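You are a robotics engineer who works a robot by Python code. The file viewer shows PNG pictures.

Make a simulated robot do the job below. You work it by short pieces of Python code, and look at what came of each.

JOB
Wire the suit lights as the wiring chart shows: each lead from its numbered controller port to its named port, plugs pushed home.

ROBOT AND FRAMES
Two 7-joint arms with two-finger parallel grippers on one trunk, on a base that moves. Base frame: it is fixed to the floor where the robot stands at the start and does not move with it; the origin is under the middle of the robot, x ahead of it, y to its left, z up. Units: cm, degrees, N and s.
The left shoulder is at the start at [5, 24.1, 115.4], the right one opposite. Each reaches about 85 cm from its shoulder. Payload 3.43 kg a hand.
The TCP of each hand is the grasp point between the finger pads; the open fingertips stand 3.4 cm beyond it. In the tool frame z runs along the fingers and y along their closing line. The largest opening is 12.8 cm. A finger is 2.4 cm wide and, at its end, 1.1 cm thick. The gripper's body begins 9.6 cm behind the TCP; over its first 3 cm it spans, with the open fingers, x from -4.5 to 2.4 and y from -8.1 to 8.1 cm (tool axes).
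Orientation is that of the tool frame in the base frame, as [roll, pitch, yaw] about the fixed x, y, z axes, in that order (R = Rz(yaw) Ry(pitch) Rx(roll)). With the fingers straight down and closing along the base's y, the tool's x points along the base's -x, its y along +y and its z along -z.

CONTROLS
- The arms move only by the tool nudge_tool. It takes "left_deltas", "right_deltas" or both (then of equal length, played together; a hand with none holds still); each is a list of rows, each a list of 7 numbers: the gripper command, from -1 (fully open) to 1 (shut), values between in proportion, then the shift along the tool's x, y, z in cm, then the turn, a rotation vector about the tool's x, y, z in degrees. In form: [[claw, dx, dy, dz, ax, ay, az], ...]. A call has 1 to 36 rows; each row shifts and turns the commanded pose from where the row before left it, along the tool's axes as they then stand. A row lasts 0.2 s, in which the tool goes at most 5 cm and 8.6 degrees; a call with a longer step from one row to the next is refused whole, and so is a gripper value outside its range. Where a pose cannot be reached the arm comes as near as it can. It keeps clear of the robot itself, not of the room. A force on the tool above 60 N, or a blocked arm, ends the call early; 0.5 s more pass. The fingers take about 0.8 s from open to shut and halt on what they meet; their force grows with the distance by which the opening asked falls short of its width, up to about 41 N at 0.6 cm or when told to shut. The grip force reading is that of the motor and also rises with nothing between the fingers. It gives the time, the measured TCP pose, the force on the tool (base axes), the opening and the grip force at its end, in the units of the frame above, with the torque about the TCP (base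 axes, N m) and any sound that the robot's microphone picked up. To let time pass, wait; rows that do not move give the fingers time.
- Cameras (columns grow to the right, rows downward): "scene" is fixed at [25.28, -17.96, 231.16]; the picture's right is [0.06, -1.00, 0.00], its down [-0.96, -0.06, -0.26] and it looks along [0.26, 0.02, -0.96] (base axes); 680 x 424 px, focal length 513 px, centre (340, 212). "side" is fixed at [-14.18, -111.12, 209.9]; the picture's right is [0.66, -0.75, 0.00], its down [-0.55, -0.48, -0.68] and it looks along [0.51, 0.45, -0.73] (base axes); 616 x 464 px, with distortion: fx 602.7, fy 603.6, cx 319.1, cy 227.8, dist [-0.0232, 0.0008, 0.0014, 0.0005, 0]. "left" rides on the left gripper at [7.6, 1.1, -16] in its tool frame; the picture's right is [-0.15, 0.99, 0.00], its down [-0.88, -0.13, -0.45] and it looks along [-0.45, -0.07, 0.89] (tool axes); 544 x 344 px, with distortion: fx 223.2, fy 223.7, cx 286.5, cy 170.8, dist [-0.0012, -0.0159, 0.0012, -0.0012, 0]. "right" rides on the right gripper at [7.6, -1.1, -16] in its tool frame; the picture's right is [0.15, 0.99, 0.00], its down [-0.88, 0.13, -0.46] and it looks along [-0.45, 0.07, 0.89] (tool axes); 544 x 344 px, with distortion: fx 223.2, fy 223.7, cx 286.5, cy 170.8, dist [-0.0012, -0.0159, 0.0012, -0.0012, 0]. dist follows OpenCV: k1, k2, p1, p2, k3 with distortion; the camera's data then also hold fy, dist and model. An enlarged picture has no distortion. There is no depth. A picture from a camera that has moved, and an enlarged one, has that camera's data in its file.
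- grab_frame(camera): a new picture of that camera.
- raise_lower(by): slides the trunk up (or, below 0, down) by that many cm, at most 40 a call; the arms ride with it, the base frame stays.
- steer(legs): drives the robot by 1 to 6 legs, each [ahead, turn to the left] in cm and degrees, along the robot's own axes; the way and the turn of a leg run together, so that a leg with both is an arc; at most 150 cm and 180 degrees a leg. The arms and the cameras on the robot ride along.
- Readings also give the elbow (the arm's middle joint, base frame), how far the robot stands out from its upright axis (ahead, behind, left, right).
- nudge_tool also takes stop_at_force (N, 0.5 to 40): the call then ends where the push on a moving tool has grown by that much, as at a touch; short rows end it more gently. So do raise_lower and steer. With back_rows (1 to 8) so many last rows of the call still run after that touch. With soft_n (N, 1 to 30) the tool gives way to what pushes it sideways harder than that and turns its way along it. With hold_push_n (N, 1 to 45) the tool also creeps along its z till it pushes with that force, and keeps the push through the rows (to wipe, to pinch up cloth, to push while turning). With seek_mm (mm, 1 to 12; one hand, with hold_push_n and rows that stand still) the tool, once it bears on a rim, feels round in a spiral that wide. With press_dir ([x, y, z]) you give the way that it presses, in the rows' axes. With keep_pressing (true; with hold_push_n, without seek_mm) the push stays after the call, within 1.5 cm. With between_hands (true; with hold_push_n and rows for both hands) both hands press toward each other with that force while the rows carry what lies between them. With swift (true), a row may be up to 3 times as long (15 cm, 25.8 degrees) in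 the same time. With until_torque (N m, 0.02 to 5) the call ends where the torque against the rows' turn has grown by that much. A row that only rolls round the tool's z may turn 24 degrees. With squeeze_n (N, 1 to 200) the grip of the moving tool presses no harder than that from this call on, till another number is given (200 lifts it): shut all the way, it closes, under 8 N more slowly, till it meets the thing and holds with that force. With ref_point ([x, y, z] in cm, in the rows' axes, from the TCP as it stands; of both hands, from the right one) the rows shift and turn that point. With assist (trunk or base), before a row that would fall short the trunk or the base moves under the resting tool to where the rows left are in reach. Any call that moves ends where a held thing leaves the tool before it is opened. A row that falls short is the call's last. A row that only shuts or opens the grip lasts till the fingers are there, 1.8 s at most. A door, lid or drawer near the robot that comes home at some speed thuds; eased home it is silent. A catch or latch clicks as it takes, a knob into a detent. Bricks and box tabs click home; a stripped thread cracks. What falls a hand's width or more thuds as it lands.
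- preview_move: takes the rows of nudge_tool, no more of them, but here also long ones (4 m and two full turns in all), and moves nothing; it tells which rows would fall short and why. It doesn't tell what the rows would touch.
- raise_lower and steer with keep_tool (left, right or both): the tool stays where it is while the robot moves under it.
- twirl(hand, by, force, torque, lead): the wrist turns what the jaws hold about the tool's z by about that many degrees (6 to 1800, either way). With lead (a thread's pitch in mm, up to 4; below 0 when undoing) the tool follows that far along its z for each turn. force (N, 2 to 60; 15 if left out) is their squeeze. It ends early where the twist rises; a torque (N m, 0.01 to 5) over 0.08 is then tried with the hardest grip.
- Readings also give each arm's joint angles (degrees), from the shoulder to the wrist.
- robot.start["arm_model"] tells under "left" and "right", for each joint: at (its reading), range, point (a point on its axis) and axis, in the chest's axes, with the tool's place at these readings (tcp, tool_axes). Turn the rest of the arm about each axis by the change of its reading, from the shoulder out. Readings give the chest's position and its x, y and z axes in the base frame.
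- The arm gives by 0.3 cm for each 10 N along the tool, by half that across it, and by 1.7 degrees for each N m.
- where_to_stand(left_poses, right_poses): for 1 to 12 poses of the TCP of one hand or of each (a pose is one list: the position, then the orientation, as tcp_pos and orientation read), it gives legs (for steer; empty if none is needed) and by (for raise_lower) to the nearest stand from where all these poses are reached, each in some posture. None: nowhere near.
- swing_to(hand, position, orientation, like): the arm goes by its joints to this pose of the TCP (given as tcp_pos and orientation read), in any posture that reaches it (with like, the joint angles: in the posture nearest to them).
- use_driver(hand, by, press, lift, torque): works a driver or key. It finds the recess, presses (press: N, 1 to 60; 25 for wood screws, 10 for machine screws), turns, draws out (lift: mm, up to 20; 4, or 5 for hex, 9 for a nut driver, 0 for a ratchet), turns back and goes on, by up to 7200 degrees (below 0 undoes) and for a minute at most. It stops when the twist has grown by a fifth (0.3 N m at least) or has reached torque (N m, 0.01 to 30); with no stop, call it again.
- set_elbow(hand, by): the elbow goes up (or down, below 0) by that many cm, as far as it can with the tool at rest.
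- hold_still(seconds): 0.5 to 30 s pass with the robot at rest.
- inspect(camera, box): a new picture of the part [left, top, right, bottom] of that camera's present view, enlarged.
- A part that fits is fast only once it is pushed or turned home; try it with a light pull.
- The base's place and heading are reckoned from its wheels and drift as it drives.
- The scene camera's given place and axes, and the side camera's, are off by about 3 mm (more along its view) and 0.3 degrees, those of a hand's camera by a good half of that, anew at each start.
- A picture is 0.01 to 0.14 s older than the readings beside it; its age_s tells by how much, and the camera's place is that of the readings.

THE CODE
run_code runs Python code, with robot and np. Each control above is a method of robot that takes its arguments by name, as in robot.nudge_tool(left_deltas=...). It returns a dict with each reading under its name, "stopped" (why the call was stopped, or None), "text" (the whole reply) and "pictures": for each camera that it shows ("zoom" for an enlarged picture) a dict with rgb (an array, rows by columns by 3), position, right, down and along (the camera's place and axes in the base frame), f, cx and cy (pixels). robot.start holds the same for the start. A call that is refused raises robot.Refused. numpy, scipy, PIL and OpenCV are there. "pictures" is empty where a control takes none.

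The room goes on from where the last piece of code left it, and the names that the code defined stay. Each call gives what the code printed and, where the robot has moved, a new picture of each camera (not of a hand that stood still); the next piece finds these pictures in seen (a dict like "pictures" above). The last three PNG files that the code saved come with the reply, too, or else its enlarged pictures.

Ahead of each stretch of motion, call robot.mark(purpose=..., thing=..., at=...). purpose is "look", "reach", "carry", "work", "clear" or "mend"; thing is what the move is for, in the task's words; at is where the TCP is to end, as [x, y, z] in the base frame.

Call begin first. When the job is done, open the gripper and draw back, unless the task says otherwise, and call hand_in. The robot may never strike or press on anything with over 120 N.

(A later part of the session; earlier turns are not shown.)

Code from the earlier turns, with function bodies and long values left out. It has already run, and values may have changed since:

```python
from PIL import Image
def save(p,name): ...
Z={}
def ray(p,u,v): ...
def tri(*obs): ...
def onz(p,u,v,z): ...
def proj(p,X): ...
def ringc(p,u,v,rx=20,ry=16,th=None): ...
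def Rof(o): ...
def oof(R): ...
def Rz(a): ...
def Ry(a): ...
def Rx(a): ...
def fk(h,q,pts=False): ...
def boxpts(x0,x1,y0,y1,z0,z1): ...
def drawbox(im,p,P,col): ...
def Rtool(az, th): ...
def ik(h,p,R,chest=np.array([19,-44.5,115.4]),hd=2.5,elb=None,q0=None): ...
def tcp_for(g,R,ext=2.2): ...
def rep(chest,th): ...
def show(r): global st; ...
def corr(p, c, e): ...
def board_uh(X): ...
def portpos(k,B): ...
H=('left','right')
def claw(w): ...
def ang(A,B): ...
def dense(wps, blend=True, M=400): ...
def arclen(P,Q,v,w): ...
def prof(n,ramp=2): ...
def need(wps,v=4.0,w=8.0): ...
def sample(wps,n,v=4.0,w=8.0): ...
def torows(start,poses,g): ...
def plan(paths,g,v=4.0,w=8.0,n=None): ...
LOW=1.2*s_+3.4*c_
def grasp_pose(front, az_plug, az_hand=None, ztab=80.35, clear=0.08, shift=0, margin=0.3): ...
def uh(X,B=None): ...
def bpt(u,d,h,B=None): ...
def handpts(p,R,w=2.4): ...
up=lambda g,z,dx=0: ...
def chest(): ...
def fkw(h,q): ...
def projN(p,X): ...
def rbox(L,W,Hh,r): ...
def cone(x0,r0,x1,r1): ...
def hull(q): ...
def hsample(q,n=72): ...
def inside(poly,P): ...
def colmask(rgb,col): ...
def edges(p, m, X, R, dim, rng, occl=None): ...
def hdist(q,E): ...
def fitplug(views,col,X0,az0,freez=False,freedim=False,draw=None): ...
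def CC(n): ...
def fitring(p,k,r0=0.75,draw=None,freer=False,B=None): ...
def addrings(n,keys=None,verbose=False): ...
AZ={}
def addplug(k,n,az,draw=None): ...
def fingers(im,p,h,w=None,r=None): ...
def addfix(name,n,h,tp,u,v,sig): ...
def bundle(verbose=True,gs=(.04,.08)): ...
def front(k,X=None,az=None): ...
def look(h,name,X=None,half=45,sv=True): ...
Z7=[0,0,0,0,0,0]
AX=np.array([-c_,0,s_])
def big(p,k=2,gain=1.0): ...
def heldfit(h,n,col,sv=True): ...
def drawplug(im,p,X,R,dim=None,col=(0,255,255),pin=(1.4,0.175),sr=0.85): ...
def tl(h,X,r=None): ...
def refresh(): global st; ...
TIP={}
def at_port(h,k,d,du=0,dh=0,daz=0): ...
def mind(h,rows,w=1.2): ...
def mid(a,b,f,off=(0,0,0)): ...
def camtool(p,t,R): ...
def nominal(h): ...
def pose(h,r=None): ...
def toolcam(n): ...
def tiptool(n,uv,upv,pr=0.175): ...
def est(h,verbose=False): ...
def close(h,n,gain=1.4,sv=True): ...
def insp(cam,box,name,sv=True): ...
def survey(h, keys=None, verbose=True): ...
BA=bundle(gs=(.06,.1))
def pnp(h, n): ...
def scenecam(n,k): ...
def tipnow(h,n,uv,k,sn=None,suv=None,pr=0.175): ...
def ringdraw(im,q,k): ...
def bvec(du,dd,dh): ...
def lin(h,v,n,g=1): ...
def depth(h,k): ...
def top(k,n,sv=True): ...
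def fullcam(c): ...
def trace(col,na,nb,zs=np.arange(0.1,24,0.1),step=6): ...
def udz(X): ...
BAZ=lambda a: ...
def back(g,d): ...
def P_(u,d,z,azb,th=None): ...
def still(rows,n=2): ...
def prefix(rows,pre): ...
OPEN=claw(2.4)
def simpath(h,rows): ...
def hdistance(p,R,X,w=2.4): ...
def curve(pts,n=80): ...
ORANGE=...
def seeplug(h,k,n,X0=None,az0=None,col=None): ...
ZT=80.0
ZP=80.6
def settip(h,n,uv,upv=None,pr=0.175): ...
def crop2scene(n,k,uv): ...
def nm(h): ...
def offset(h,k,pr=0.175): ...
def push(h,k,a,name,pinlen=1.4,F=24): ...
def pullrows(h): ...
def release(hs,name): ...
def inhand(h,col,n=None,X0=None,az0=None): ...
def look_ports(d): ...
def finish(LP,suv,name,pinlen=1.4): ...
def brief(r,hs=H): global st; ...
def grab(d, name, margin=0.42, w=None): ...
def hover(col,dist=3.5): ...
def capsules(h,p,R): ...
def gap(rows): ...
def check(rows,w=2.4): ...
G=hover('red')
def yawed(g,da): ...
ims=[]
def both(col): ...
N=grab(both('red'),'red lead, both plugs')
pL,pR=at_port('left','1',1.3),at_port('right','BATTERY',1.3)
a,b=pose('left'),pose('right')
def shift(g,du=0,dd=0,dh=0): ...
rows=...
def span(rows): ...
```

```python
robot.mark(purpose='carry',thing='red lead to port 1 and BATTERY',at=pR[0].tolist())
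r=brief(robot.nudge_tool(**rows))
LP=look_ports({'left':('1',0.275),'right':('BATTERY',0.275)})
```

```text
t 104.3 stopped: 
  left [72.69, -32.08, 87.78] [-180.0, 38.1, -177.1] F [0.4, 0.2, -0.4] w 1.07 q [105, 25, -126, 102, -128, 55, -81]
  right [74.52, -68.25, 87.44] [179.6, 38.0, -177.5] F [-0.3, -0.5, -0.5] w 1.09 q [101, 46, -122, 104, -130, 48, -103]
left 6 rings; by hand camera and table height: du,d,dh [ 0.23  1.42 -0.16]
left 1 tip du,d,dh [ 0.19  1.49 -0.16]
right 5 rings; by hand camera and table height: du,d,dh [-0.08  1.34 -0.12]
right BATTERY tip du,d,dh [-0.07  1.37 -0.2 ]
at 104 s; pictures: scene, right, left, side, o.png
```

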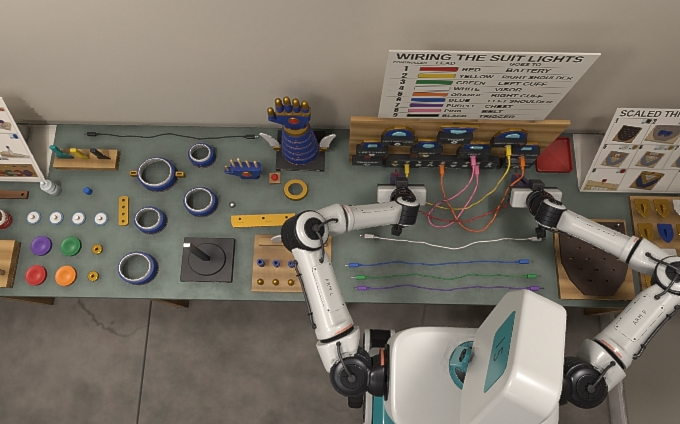

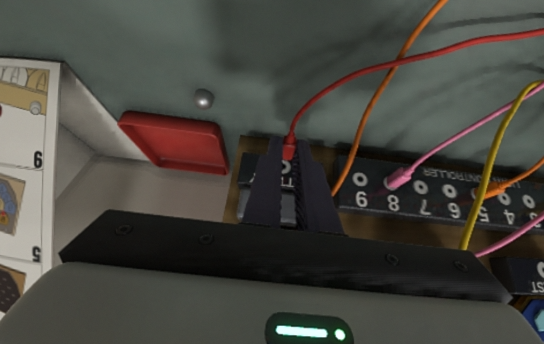

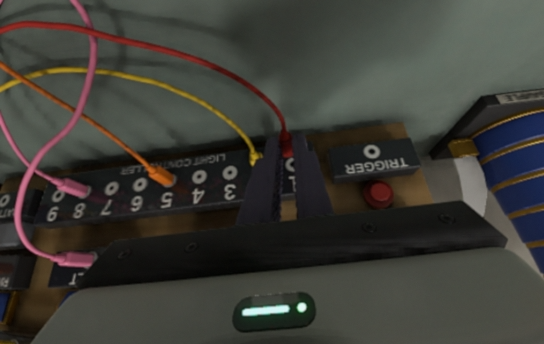

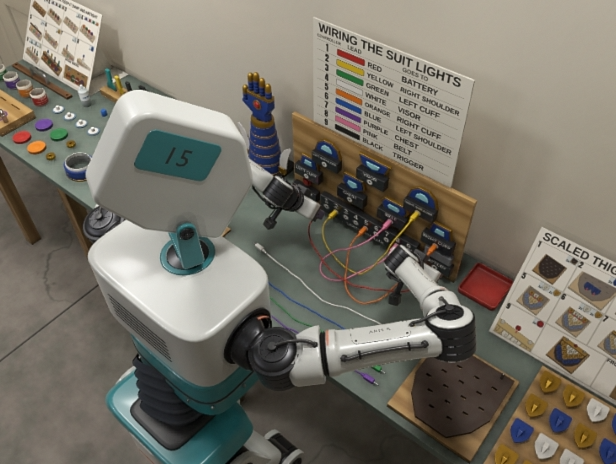

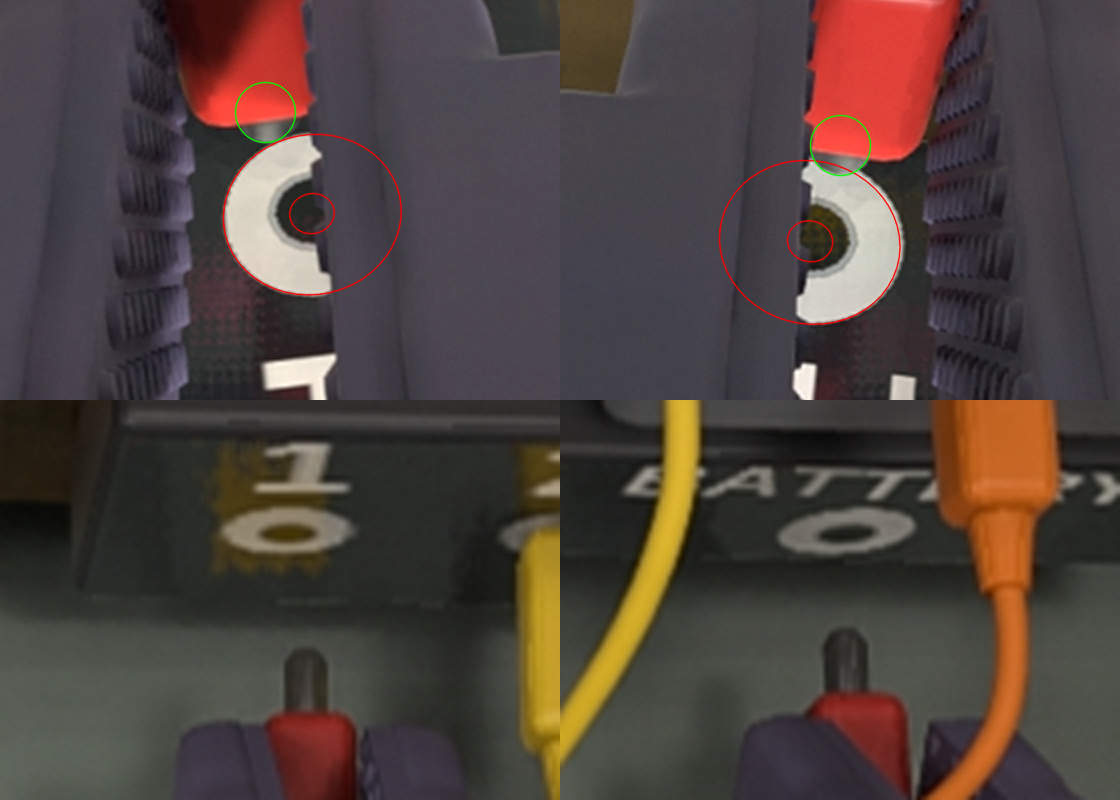

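```python
print(finish(LP,{'left':(306,266),'right':(286,247)},'red lead',pinlen=1.05))
insp('scene',[320,150,560,300],'s24');
```

```text
left 6 rings; by hand camera and table height: du,d,dh [ 0.23  1.42 -0.16]
   with the scene camera [ 0.23  1.47 -0.13] [0.0, 0.0] tip along,y,up [ 4.34 -0.02 -2.88] before [ 4.39 -0.02 -2.9 ]
right 5 rings; by hand camera and table height: du,d,dh [-0.08  1.34 -0.12]
   with the scene camera [-0.07  1.21 -0.19] [0.017, 0.017] tip along,y,up [ 4.54 -0.04 -2.97] before [ 4.4  -0.05 -2.89]
t 105.3 stopped: 
left 6 rings; by hand camera and table height: du,d,dh [ 0.07  0.49 -0.02]
t 108.0 stopped: stopped in row 11 (left hand): the force on the tool changed by as much as 
  left [75.22, -31.67, 87.98] [-180.0, 37.1, -177.3] F [-4.6, 1.1, 1.2] w 1.07 q [104, 24, -126, 96, -123, 52, -88]
  > heard: snap
left 1 tip du,d,dh [-0.04 -0.96 -0.04]
right 5 rings; by hand camera and table height: du,d,dh [-0.05  0.47  0.1 ]
t 110.7 stopped: stopped in row 11 (right hand): the force on the tool changed by as much as
  right [76.74, -68.12, 87.64] [179.8, 37.5, -177.3] F [-6.8, -1.0, 1.9] w 1.09 q [100, 44, -121, 98, -126, 46, -107]
  > heard: snap
right BATTERY tip du,d,dh [-0.05 -1.02 -0.11]
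t 111.6 stopped: 
  left [75.19, -31.67, 87.93] [-179.9, 38.0, -177.4] F [2.8, -0.1, 1.5] w 1.07 q [104, 24, -126, 97, -125, 53, -86]
  right [76.7, -68.12, 87.6] [179.8, 38.2, -177.4] F [3.1, 1.1, -1.4] w 1.09 q [100, 44, -121, 99, -127, 46, -106]
left 1 tip du,d,dh [-0.06 -0.98  0.04]
right BATTERY tip du,d,dh [-0.03 -1.   -0.03]
True
at 112 s; pictures: scene, right, left, side, o.png, s24.png
```

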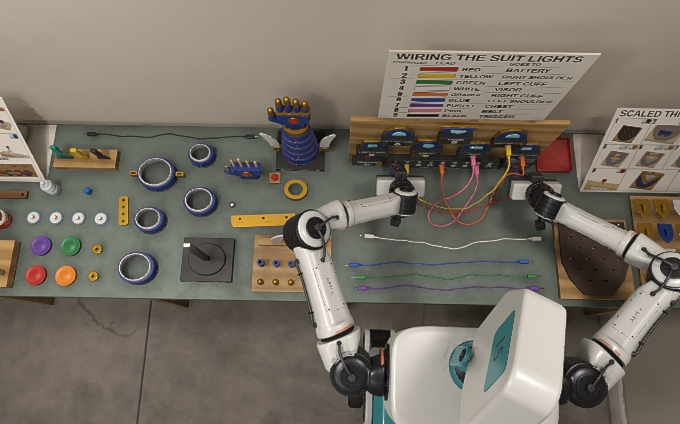

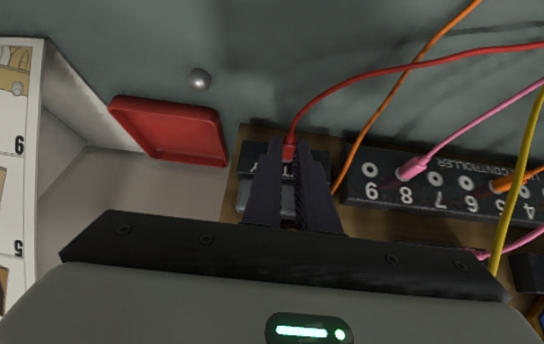

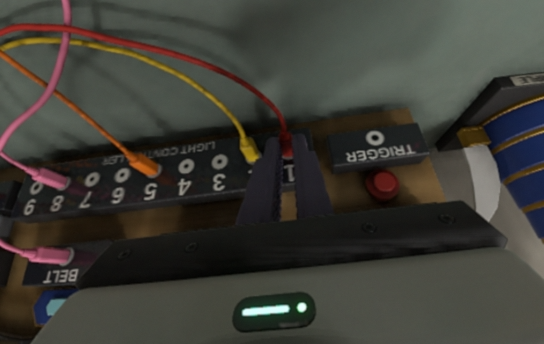

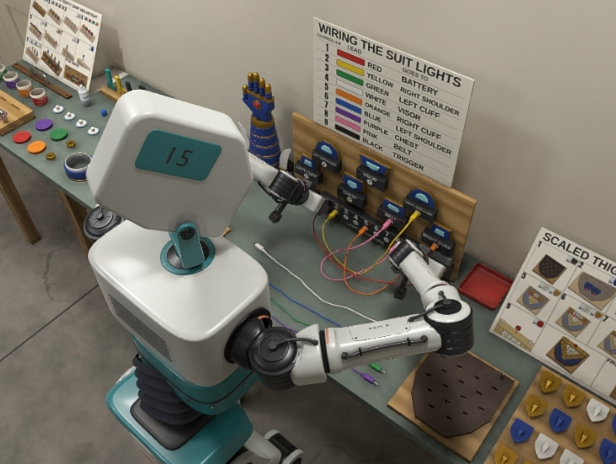

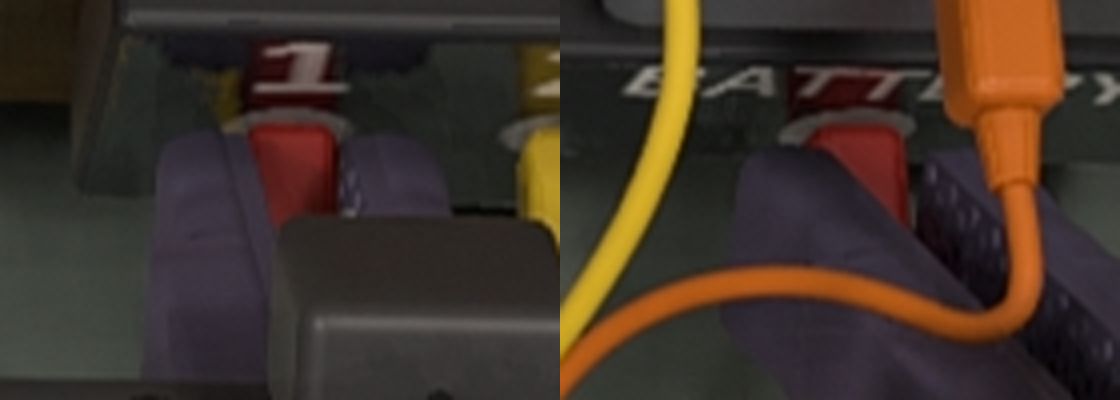

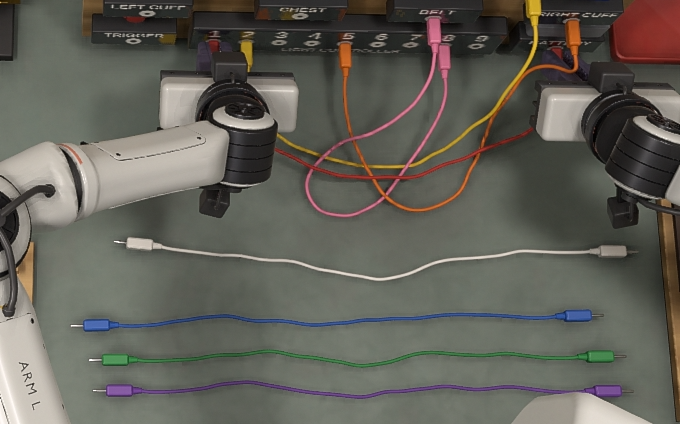

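```python
def gohover(col,prev,name,via=None,hs=H):
    G=hover(col);paths={}
    for h in H:
        s=1 if h=='left' else -1;a=pose(h)
        paths[h]=([back(a,6.5)] if h in hs else [])+((via or {}).get(h,[]))+[yawed(up(G[h],9),-s*15),up(G[h],3)]
    rows=still(plan(paths,OPEN,v=3.8,w=7.5),1);check(rows)
    release(list(hs),prev)
    robot.mark(purpose='reach',thing=name,at=G['left'][0].tolist())
    return brief(robot.nudge_tool(**rows))
gohover('gr','red lead','green lead, both plugs')
N=grab(both('gr'),'green lead, both plugs')
insp('scene',[340,120,570,262],'s25');
```

```text
17 rows; board,table [(1.07, 3.1), (1.25, 3.1)] hands gap 7.1 every row is in reach
t 112.4 stopped: 
t 116.0 stopped: 
  left [44.41, -25.39, 86.51] [179.5, 38.4, -87.5] F [-0.5, 0.7, 0.6] w 2.47 q [102, 14, -123, 121, -85, 95, 14]
  right [47.82, -71.22, 86.37] [-179.5, 37.8, 94.2] F [0.6, 0.0, 0.4] w 2.5 q [101, 30, -124, 126, -98, 100, 2]
grL u,d [-24.04  33.54] az_b 90.7 moved [ 0.05 -0.05] err 1.24 59
grR u,d [25.99 32.32] az_b -87.8 moved [-0.04  0.17] err 1.45 60
t 117.2 stopped: 
  left [44.68, -25.1, 83.65] [-179.8, 37.5, -86.6] F [-0.2, -0.1, 0.0] w 2.47 q [99, 14, -126, 119, -89, 93, 15]
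  right [48.09, -70.88, 83.74] [180.0, 37.7, 94.9] F [0.0, 0.1, -0.2] w 2.5 q [97, 28, -126, 124, -102, 98, 3]
left before closing: front beyond finger 0.29 y -0.01 yaw 0.0 tips above table 0.13 err 1.21 59
right before closing: front beyond finger 0.62 y -0.03 yaw -0.4 tips above table 0.36 err 1.34 58
NOT closed
at 117 s; pictures: scene, right, left, side, o.png, s25.png
```

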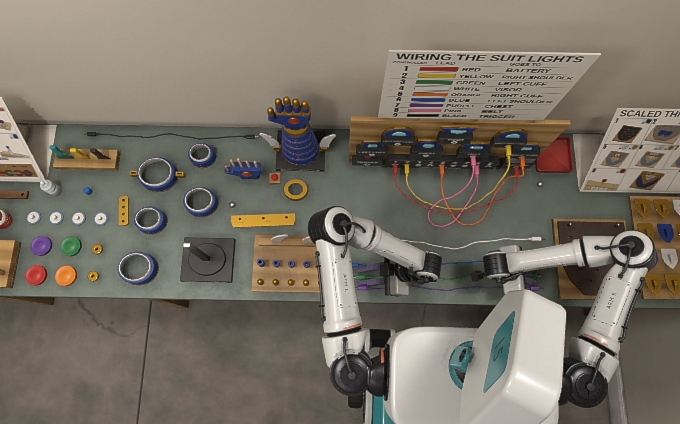

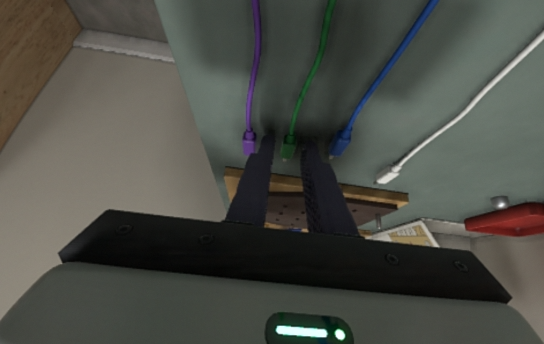

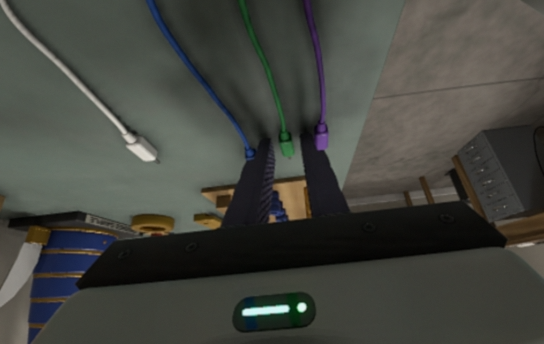

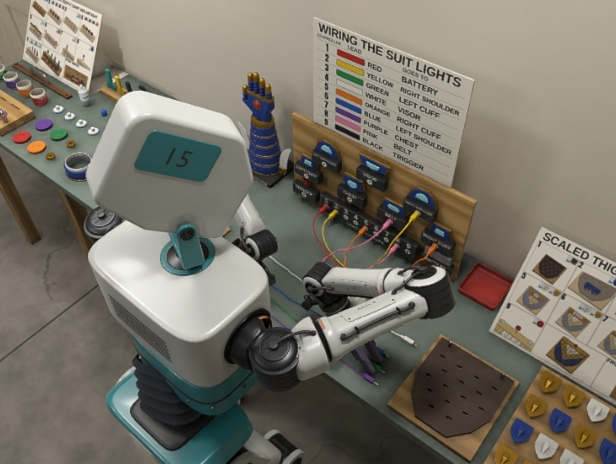

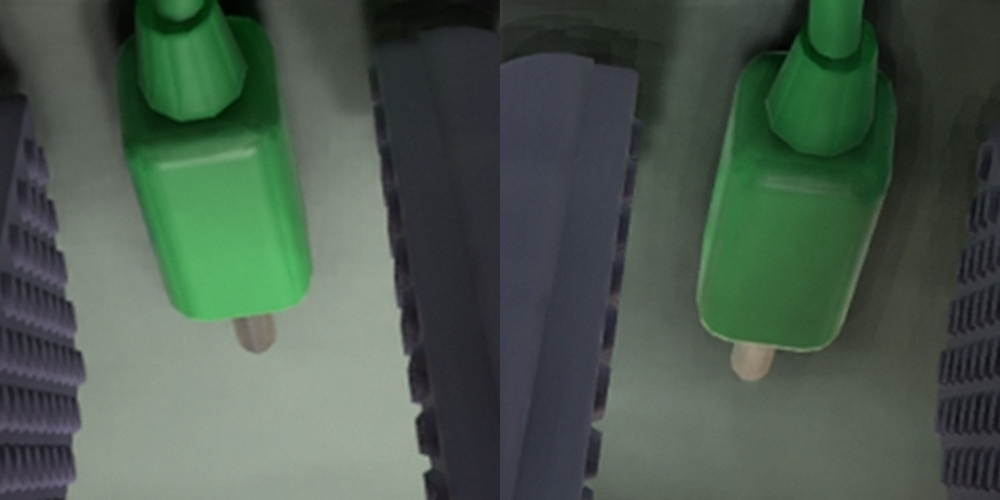

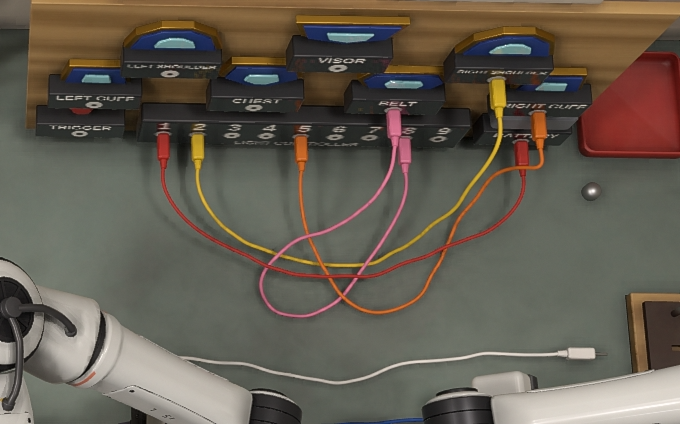

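```python
def shut(adj):
    rows={h+'_deltas':lin(h,adj.get(h,[0,0,0]),2,OPEN)+[[1]+Z7] for h in H}
    brief(robot.nudge_tool(**rows));N={};ims=[]
    for h in H:
        N[h]=nm(h);close(h,N[h],sv=False);ims.append(big(Z[N[h]],2,1.3)[0][0:500,300:800]);print(h,'tips above table',round(pose(h)[0][2]-LOW-ZT,2))
    Image.fromarray(np.hstack(ims)).save('o.png');return N
N=shut({'right':pose('right')[1]@AX*0.1+[0,0,-0.24]})
```

```text
t 118.4 stopped: 
  left [44.69, -25.11, 83.69] [-179.8, 37.5, -86.6] F [-0.1, -0.1, 0.3] w 1.05 q [99, 14, -126, 119, -89, 93, 15]
  right [48.14, -70.96, 83.51] [180.0, 37.6, 94.9] F [0.1, 0.5, 0.0] w 1.07 q [97, 28, -126, 124, -102, 97, 3]
left tips above table 0.17
right tips above table 0.09
at 118 s; pictures: scene, right, left, side, o.png
```

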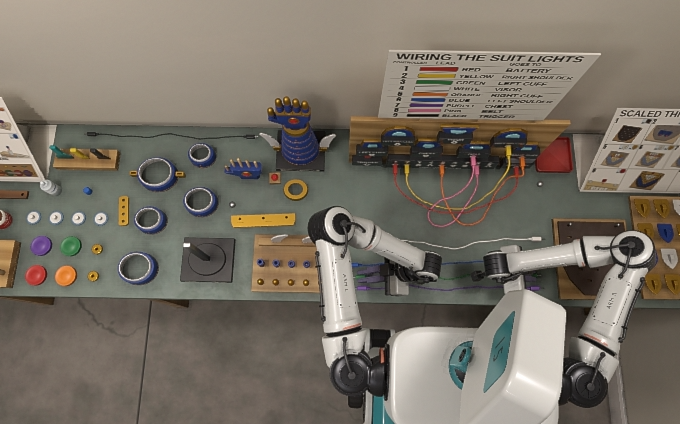

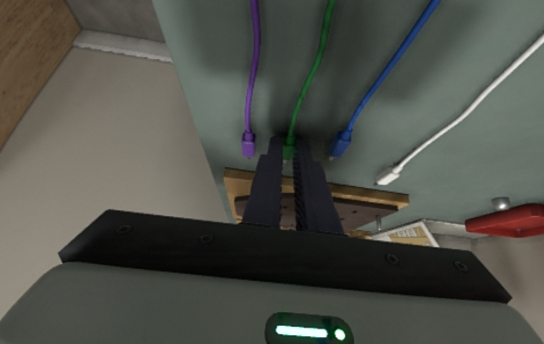

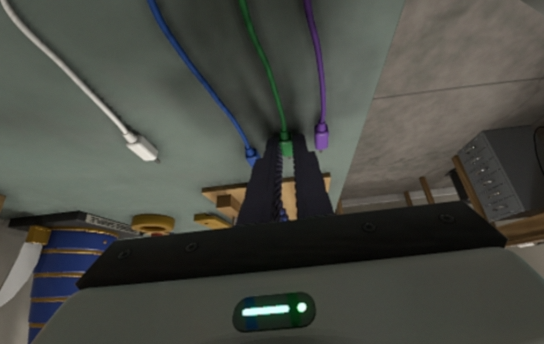

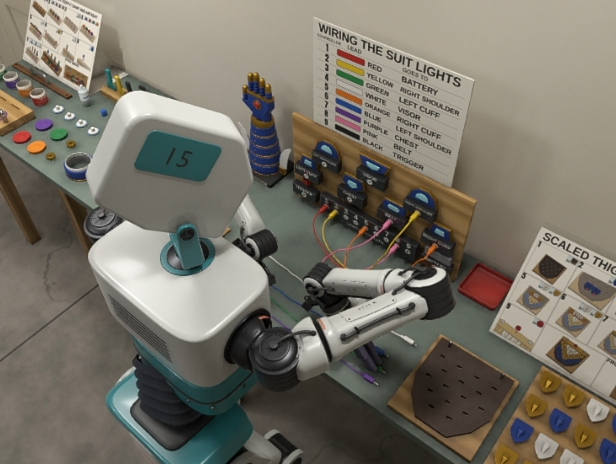

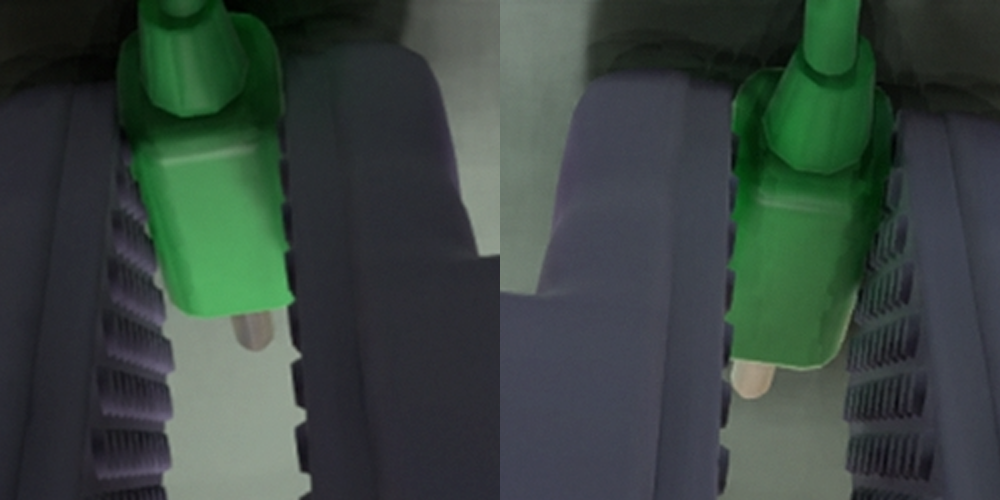

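```python
settip('left',N['left'],(555,331));settip('right',N['right'],(551,379))
pL,pR=at_port('left','LCUFF',1.3),at_port('right','3',1.3)
a,b=pose('left'),pose('right')
rows=still(plan({'left':[shift(a,0.5,0,7),at_port('left','LCUFF',15,du=-6,dh=6,daz=40),at_port('left','LCUFF',5,du=-1,dh=1,daz=3),pL],
                 'right':[shift(b,-1.5,0,7),at_port('right','3',17,du=17,dh=15,daz=-35),at_port('right','3',7,du=1,dh=7,daz=-3),at_port('right','3',3.8),pR]},1,v=3.8,w=7))
print(span(rows));check(rows,1.2)
print(gap({'left_deltas':rows['left_deltas'][:]+lin('left',[0,0,0],1),'right_deltas':rows['right_deltas']+lin('right',[0,0,0],1)}))
```

```text
left tip along,y,up [ 4.78  0.02 -2.97] front of plug beyond finger 0.34
right tip along,y,up [ 4.93 -0.05 -2.89] front of plug beyond finger 0.49
[46.2, 45.5, 44.3, 42.6, 40.9, 39.3, 37.6, 36.0, 34.3, 32.7, 30.5, 27.4, 24.3, 21.1, 18.1, 16.8, 16.9, 16.7, 16.4, 16.4, 16.4]
21 rows; board,table [(3.04, 1.28), (3.19, 1.29)] hands gap 1.4 every row is in reach
Traceback (most recent call last):
  File "code71", line 7, in <module>
    print(span(rows));check(rows,1.2)
                      ~~~~~^^^^^^^^^^
  File "code63", line 15, in check
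    assert 'every row' in t and gap(rows)>2
           ^^^^^^^^^^^^^^^^^^^^^^^^^^^^^^^^
AssertionError
at 118 s; pictures: scene, side
```

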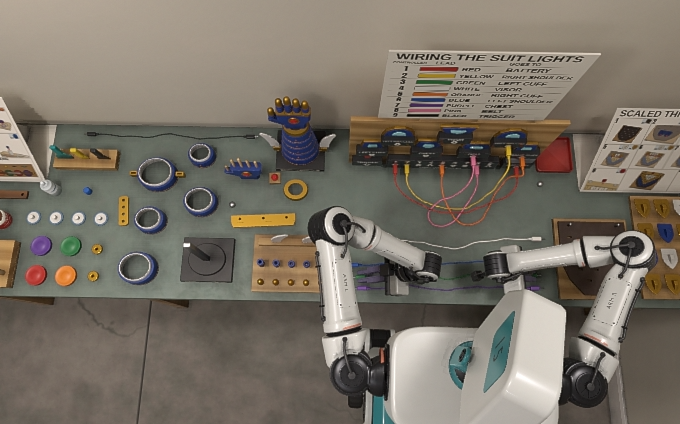

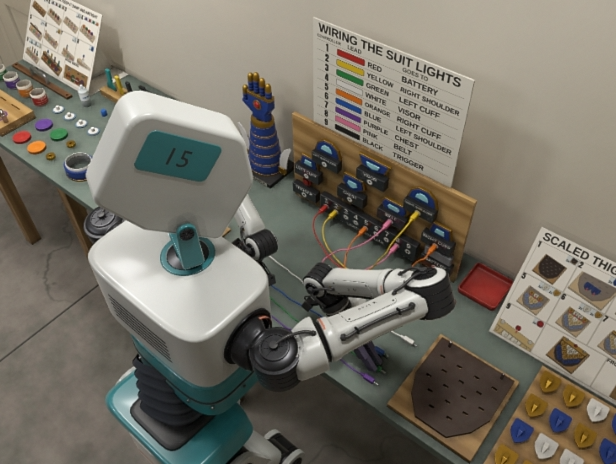

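```python
rows=still(plan({'left':[shift(a,0.5,0,7),at_port('left','LCUFF',15,du=-6,dh=6,daz=40),at_port('left','LCUFF',6,du=-3,dh=2.5,daz=3),at_port('left','LCUFF',3.2,du=-.3),pL],
                 'right':[shift(b,-1.5,0,7),at_port('right','3',17,du=17,dh=15,daz=-35),at_port('right','3',7,du=2,dh=6,daz=-3),at_port('right','3',3.8),pR]},1,v=3.8,w=7))
check(rows,1.2)
robot.mark(purpose='carry',thing='green lead to LEFT CUFF and port 3',at=pR[0].tolist())
r=brief(robot.nudge_tool(**rows))
LP=look_ports({'right':('3',0.175),'left':('LCUFF',0.175)})
```

```text
21 rows; board,table [(3.04, 1.33), (3.19, 1.27)] hands gap 2.1 every row is in reach
t 122.7 stopped: 
  left [72.29, -24.56, 95.58] [179.9, 38.0, -177.3] F [-0.8, 0.4, -0.3] w 1.07 q [113, 41, -122, 110, -119, 57, -98]
  right [72.65, -38.85, 87.45] [-179.8, 38.0, -177.2] F [0.3, 0.2, -0.1] w 1.07 q [98, -3, -118, 80, -119, 61, -83]
right 5 rings; by hand camera and table height: du,d,dh [-0.08  1.28 -0.35]
right 3 tip du,d,dh [ 0.    1.26 -0.46]
left 4 rings; by hand camera and table height: du,d,dh [ 0.16  1.11 -0.18]
left LCUFF tip du,d,dh [ 0.15  1.08 -0.21]
at 123 s; pictures: scene, right, left, side, o.png
```

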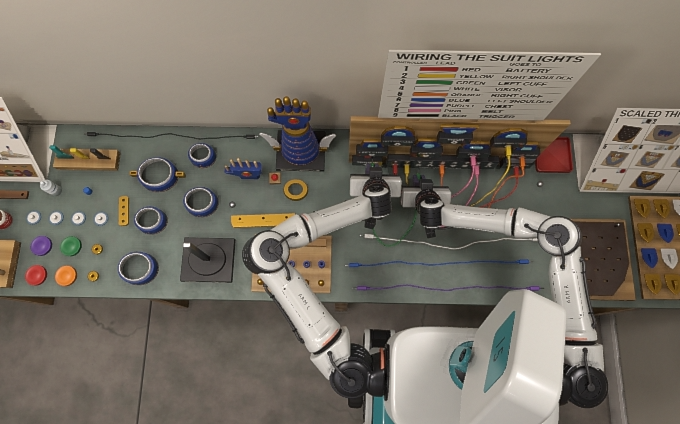

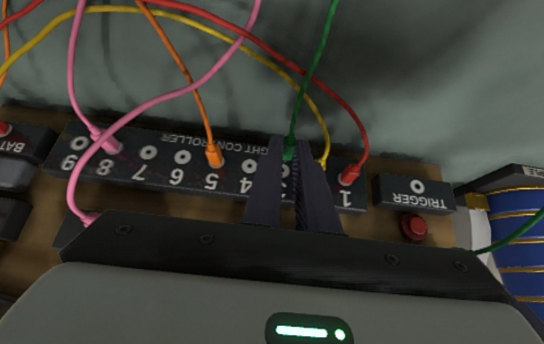

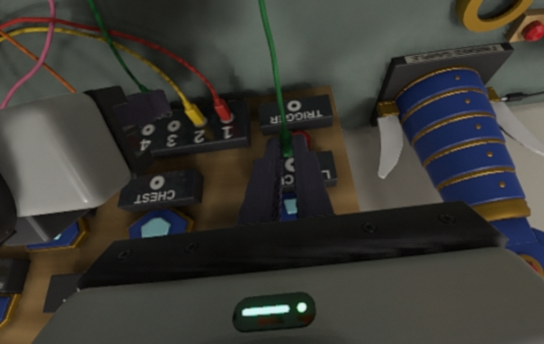

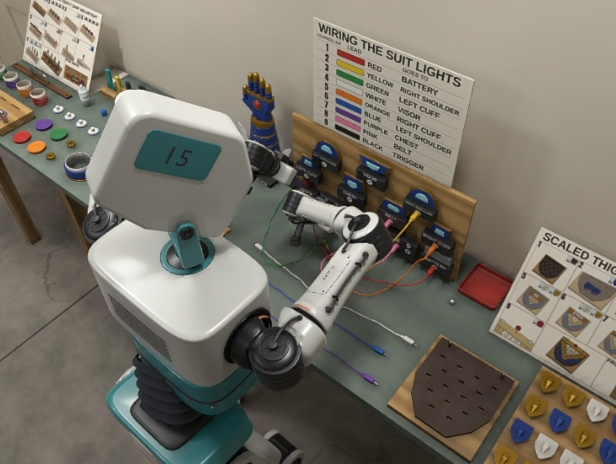

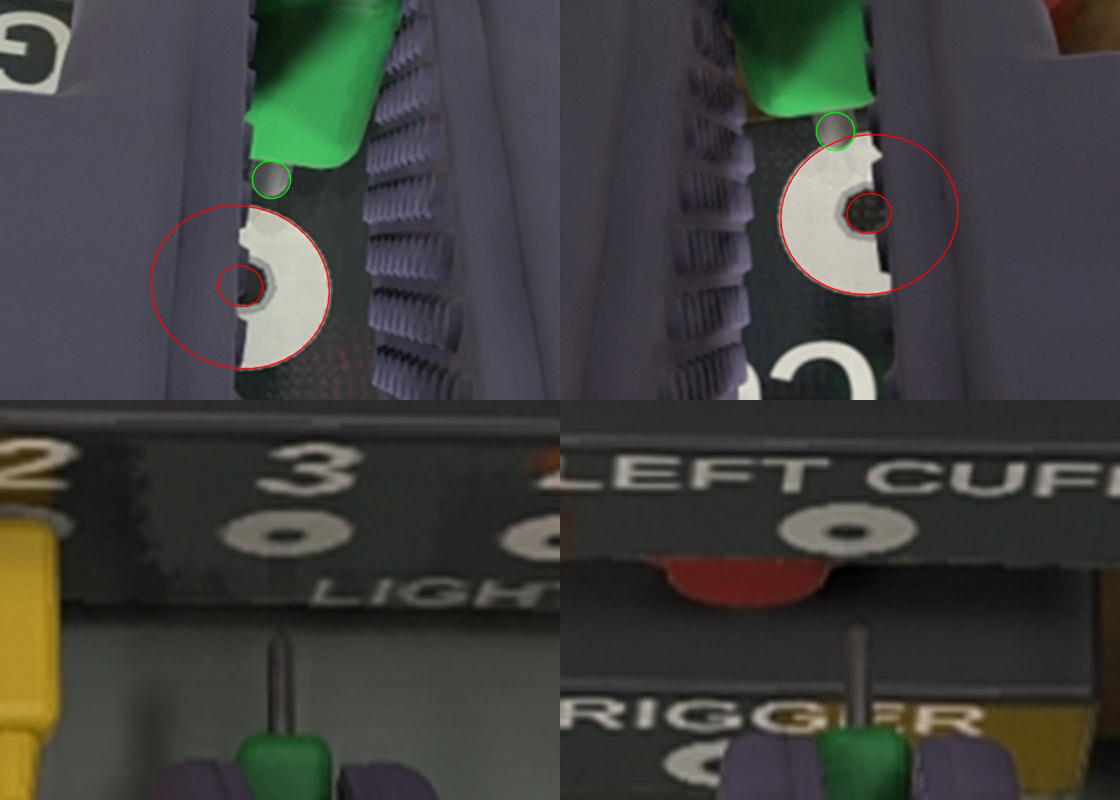

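```python
print(finish(LP,{'right':(281,240),'left':(296,235)},'green lead'))
insp('scene',[320,150,560,300],'s26');insp('side',[230,185,400,320],'d12');
```

```text
right 5 rings; by hand camera and table height: du,d,dh [-0.08  1.28 -0.35]
   with the scene camera [-0.06  1.1  -0.43] [0.03, 0.03] tip along,y,up [ 5.1  -0.04 -2.98] before [ 4.93 -0.05 -2.89]
left 4 rings; by hand camera and table height: du,d,dh [ 0.16  1.11 -0.18]
   with the scene camera [ 0.14  1.1  -0.19] [0.016, 0.016] tip along,y,up [ 4.79  0.02 -2.98] before [ 4.78  0.02 -2.97]
t 123.7 stopped: 
right 5 rings; by hand camera and table height: du,d,dh [-0.05  0.32 -0.08]
t 126.9 stopped: stopped in row 13 (right hand): the force on the tool changed by as much as
  right [75.32, -38.58, 87.96] [-179.5, 37.1, -177.0] F [-5.9, -1.2, -0.2] w 1.05 q [97, -4, -117, 72, -115, 59, -91]
  > heard: snap
right 3 tip du,d,dh [-0.02 -1.53 -0.17]
left 1 rings; by hand camera and table height: du,d,dh [-0.    0.45  0.04]
t 129.9 stopped: stopped in row 13 (left hand): the force on the tool changed by as much as 
  left [74.9, -24.31, 95.63] [179.7, 37.3, -177.3] F [-4.1, 2.3, 0.5] w 1.07 q [112, 39, -121, 102, -115, 56, -104]
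  > heard: snap
left LCUFF tip du,d,dh [-0.   -1.45 -0.07]
t 130.8 stopped: 
  right [75.3, -38.63, 87.91] [-179.9, 37.6, -176.8] F [1.7, 1.8, 0.4] w 1.05 q [97, -4, -118, 74, -116, 59, -90]
  left [74.88, -24.31, 95.61] [179.7, 37.4, -177.3] F [-1.6, 1.2, -2.0] w 1.07 q [112, 39, -121, 103, -116, 56, -103]
right 3 tip du,d,dh [ 0.02 -1.56 -0.19]
left LCUFF tip du,d,dh [-0.05 -1.49 -0.12]
True
at 131 s; pictures: scene, right, left, side, o.png, s26.png, d12.png
```

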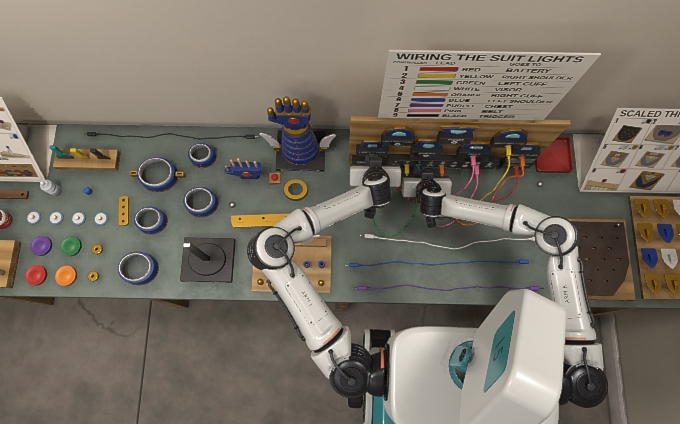

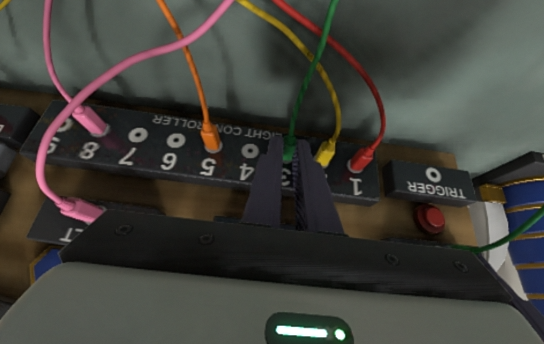

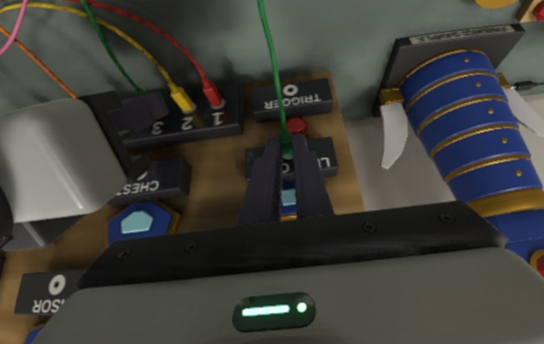

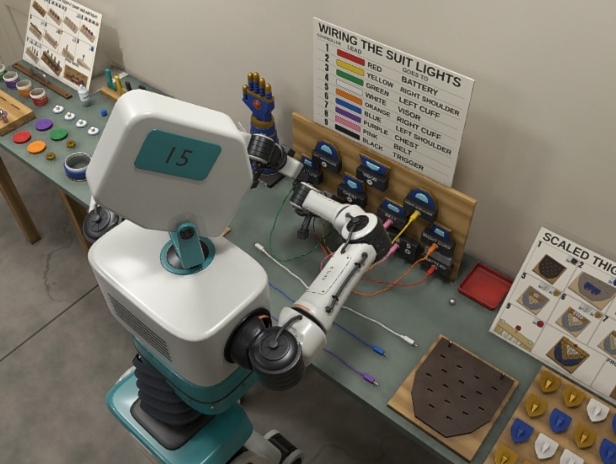

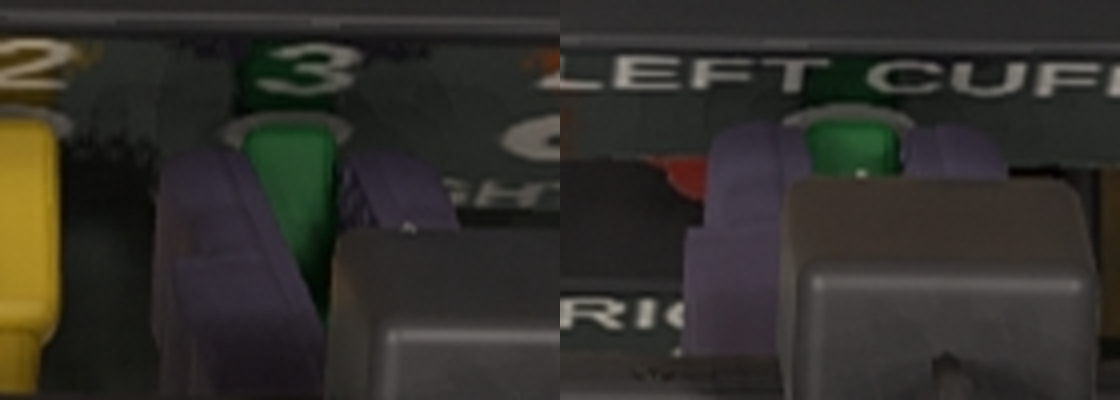

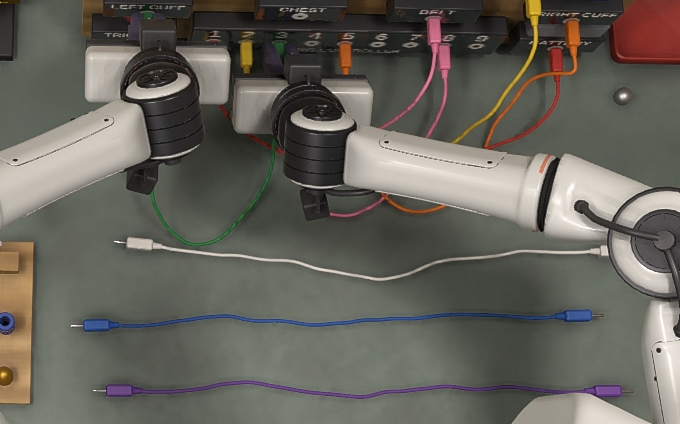

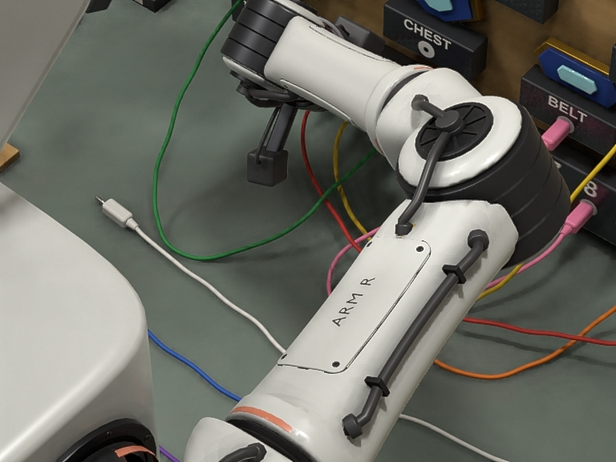

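```python
insp('right',[0,0,330,230],'r21',False)
T=udz(trace('pink','s25','r21',step=14));T=T[(T[:,1]<22)&(T[:,1]>2)&(T[:,2]<14)];print(T[np.argsort(-T[:,2])].round(1).tolist())
gohover('bl','green lead','blue lead, both plugs',via={'left':[P_(-25,18,19,35)],'right':[P_(-3,12,18,0),P_(14,21,19,-25)]})
N=grab(both('bl'),'blue lead, both plugs')
insp('scene',[340,120,570,262],'s27');
```

```text
[[-1.8, 11.2, 13.9], [-6.9, 15.4, 13.9], [-3.5, 16.8, 13.9], [-1.5, 12.5, 13.6], [2.1, 11.6, 13.5], [3.0, 11.0, 13.5], [-2.2, 15.5, 13.4], [-5.8, 15.8, 13.4], [14.7, 2.4, 13.4], [-1.7, 11.0, 13.3], [-0.2, 15.8, 13.3], [-6.8, 15.2, 13.2], [4.0, 10.2, 13.2], [8.1, 8.3, 13.2], [6.6, 6.7, 13.1], [-1.8, 9.7, 13.1], [-2.1, 15.4, 13.0], [-5.8, 17.2, 13.0], [4.8, 9.4, 13.0], [-6.7, 15.1, 12.9], [5.6, 8.5, 12.8], [8.3, 5.0, 12.8], [7.1, 5.4, 12.8], [-1.8, 8.1, 12.8], [-1.3, 12.2, 12.7], [-2.0, 16.6, 12.7], [6.2, 7.5, 12.6], [-7.1, 13.6, 12.6], [-0.8, 13.5, 12.5], [-3.7, 14.6, 12.5], [-0.4, 14.5, 12.4], [-7.1, 13.5, 12.3], [-0.6, 16.6, 12.3], [-4.9, 14.3, 12.3], [-11.5, 3.4, 12.3], [-1.6, 6.5, 12.2], [-0.3, 14.4, 12.2], [8.5, 6.4, 12.0], [-5.9, 13.9, 12.0], [-11.4, 3.2, 11.9], [-0.7, 13.4, 11.9], [-1.9, 15.0, 11.8], [-1.4, 4.5, 11.8], [0.3, 12.2, 11.6], [-2.7, 13.4, 11.6], [-5.5, 16.8, 11.6], [-7.0, 13.3, 11.5], [-11.4, 3.1, 11.5], [-0.6, 13.2, 11.5], [-3.5, 14.3, 11.5], [8.4, 2.8, 11.4], [-1.3, 3.0, 11.3], [1.6, 15.3, 11.2], [-1.6, 12.6, 11.0], [-11.3, 2.9, 11.0], [0.5, 11.9, 10.9], [-7.9, 12.4, 10.8], [1.7, 11.4, 10.8], [-2.9, 15.9, 10.7], [6.1, 7.8, 10.6], [0.4, 15.0, 10.6], [0.6, 11.8, 10.5], [7.5, 10.9, 10.5], [-11.2, 2.7, 10.4], [8.0, 9.8, 10.3], [-8.6, 11.5, 10.2], [-0.8, 11.4, 10.2], [6.9, 11.8, 10.1], [8.6, 8.6, 10.0], [-7.2, 13.8, 10.0], [1.9, 11.1, 10.0], [4.0, 9.7, 9.4], [6.5,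 12.4, 9.1], [5.0, 8.8, 8.9], [3.6, 14.6, 8.8], [-8.4, 11.0, 8.7], [8.5, 9.3, 8.7], [-2.1, 12.5, 8.6], [3.3, 10.0, 8.5], [6.1, 13.1, 8.3], [-10.9, 4.3, 8.3], [6.0, 7.8, 8.2], [5.3, 14.2, 8.2], [0.0, 12.3, 8.2], [9.2, 7.9, 8.1], [2.3, 14.4, 8.1], [-0.8, 6.5, 7.8], [9.3, 7.8, 7.6], [-5.9, 13.6, 7.6], [-0.7, 7.8, 7.6], [-4.8, 14.2, 7.5], [-3.6, 14.6, 7.4], [-1.0, 13.7, 7.2], [-2.2, 15.0, 7.2], [2.5, 10.2, 7.0], [7.7, 5.6, 7.0], [16.2, 5.8, 6.7], [8.0, 12.8, 6.6], [8.4, 4.4, 6.4], [15.7, 6.6, 6.4], [10.1, 4.4, 6.4], [18.2, 3.3, 6.3], [1.5, 10.5, 6.2], [10.0, 6.0, 6.2], [7.3, 6.3, 6.0], [9.0, 2.9, 6.0], [-0.3, 4.2, 5.6], [18.7, 4.5, 5.5], [-0.3, 5.6, 5.3], [-10.5, 3.2, 5.2], [19.7, 3.6, 5.2], [-0.4, 10.9, 5.2], [12.7, 9.3, 5.2], [18.1, 5.3, 5.2], [10.5, 2.2, 5.0], [8.5, 12.3, 4.9], [10.4, 5.5, 4.8], [0.0, 2.0, 4.8], [8.9, 3.7, 4.6], [21.2, 2.8, 4.5], [-0.1, 6.9, 4.5], [-7.8, 9.7, 4.5], [10.1, 6.8, 4.5], [9.7, 7.9, 4.2], [17.7, 6.0, 4.2], [-7.7, 9.6, 4.2], [0.2, 8.1, 4.1], [-1.2, 11.2, 4.0], [-10.3, 2.8, 4.0], [-2.1, 12.1, 4.0], [9.2, 8.8, 4.0], [9.6, 2.1, 3.8], [10.8, 3.5, 3.8], [17.1, 6.7, 3.7], [19.1, 2.3, 3.7], [8.6, 9.8, 3.7], [-2.9, 13.5, 3.5], [8.0, 10.7, 3.5], [-8.2, 10.9, 3.3], [1.1, 10.8, 3.3], [0.6, 9.3, 3.1], [-6.7, 10.0, 3.1], [7.4, 11.5, 3.0], [-5.1, 12.3, 3.0], [-4.0, 12.9, 3.0], [8.7, 4.2, 3.0], [-6.1, 11.8, 2.9], [1.6, 11.7, 2.9], [16.6, 7.4, 2.8], [-7.2, 11.2, 2.7], [-5.5, 10.6, 2.5], [-9.1, 10.0, 2.2], [-4.2, 11.0, 2.0], [16.2, 8.2, 2.0], [23.7, 2.7, 1.4], [15.7, 9.3, 1.4], [-9.8, 8.9, 0.5], [10.0, 2.3, 0.5], [2.7, 8.7, 0.5], [-1.4, 11.0, 0.2]]
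21 rows; board,table [(0.83, 3.1), (1.21, 3.1)] hands gap 3.2 every row is in reach
t 131.9 stopped: 
t 136.5 stopped: 
  left [48.16, -23.3, 86.14] [-179.5, 37.9, -87.1] F [0.8, 0.6, -1.3] w 2.45 q [100, 20, -122, 118, -90, 98, 7]
  right [52.03, -68.96, 86.63] [-179.5, 38.2, 94.7] F [-0.5, -0.1, -1.0] w 2.46 q [102, 23, -125, 116, -94, 97, -3]
blL u,d [-25.86  29.99] az_b 91.5 moved [ 0.01 -0.21] err 1.06 59
blR u,d [24.09 28.06] az_b -87.1 moved [0.01 0.1 ] err 0.86 60
t 137.6 stopped: 
  left [48.02, -23.07, 83.56] [-179.6, 37.9, -85.6] F [0.2, -0.5, -0.6] w 2.45 q [96, 20, -124, 115, -93, 96, 8]
  right [51.99, -68.78, 83.81] [-179.6, 37.8, 95.6] F [0.8, 0.8, 0.3] w 2.46 q [99, 22, -127, 114, -98, 94, -3]
left before closing: front beyond finger 0.33 y -0.12 yaw 0.1 tips above table 0.16 err 1.01 59
right before closing: front beyond finger 0.51 y 0.12 yaw 0.3 tips above table 0.33 err 0.59 59
NOT closed
at 138 s; pictures: scene, right, left, side, o.png, s27.png
```

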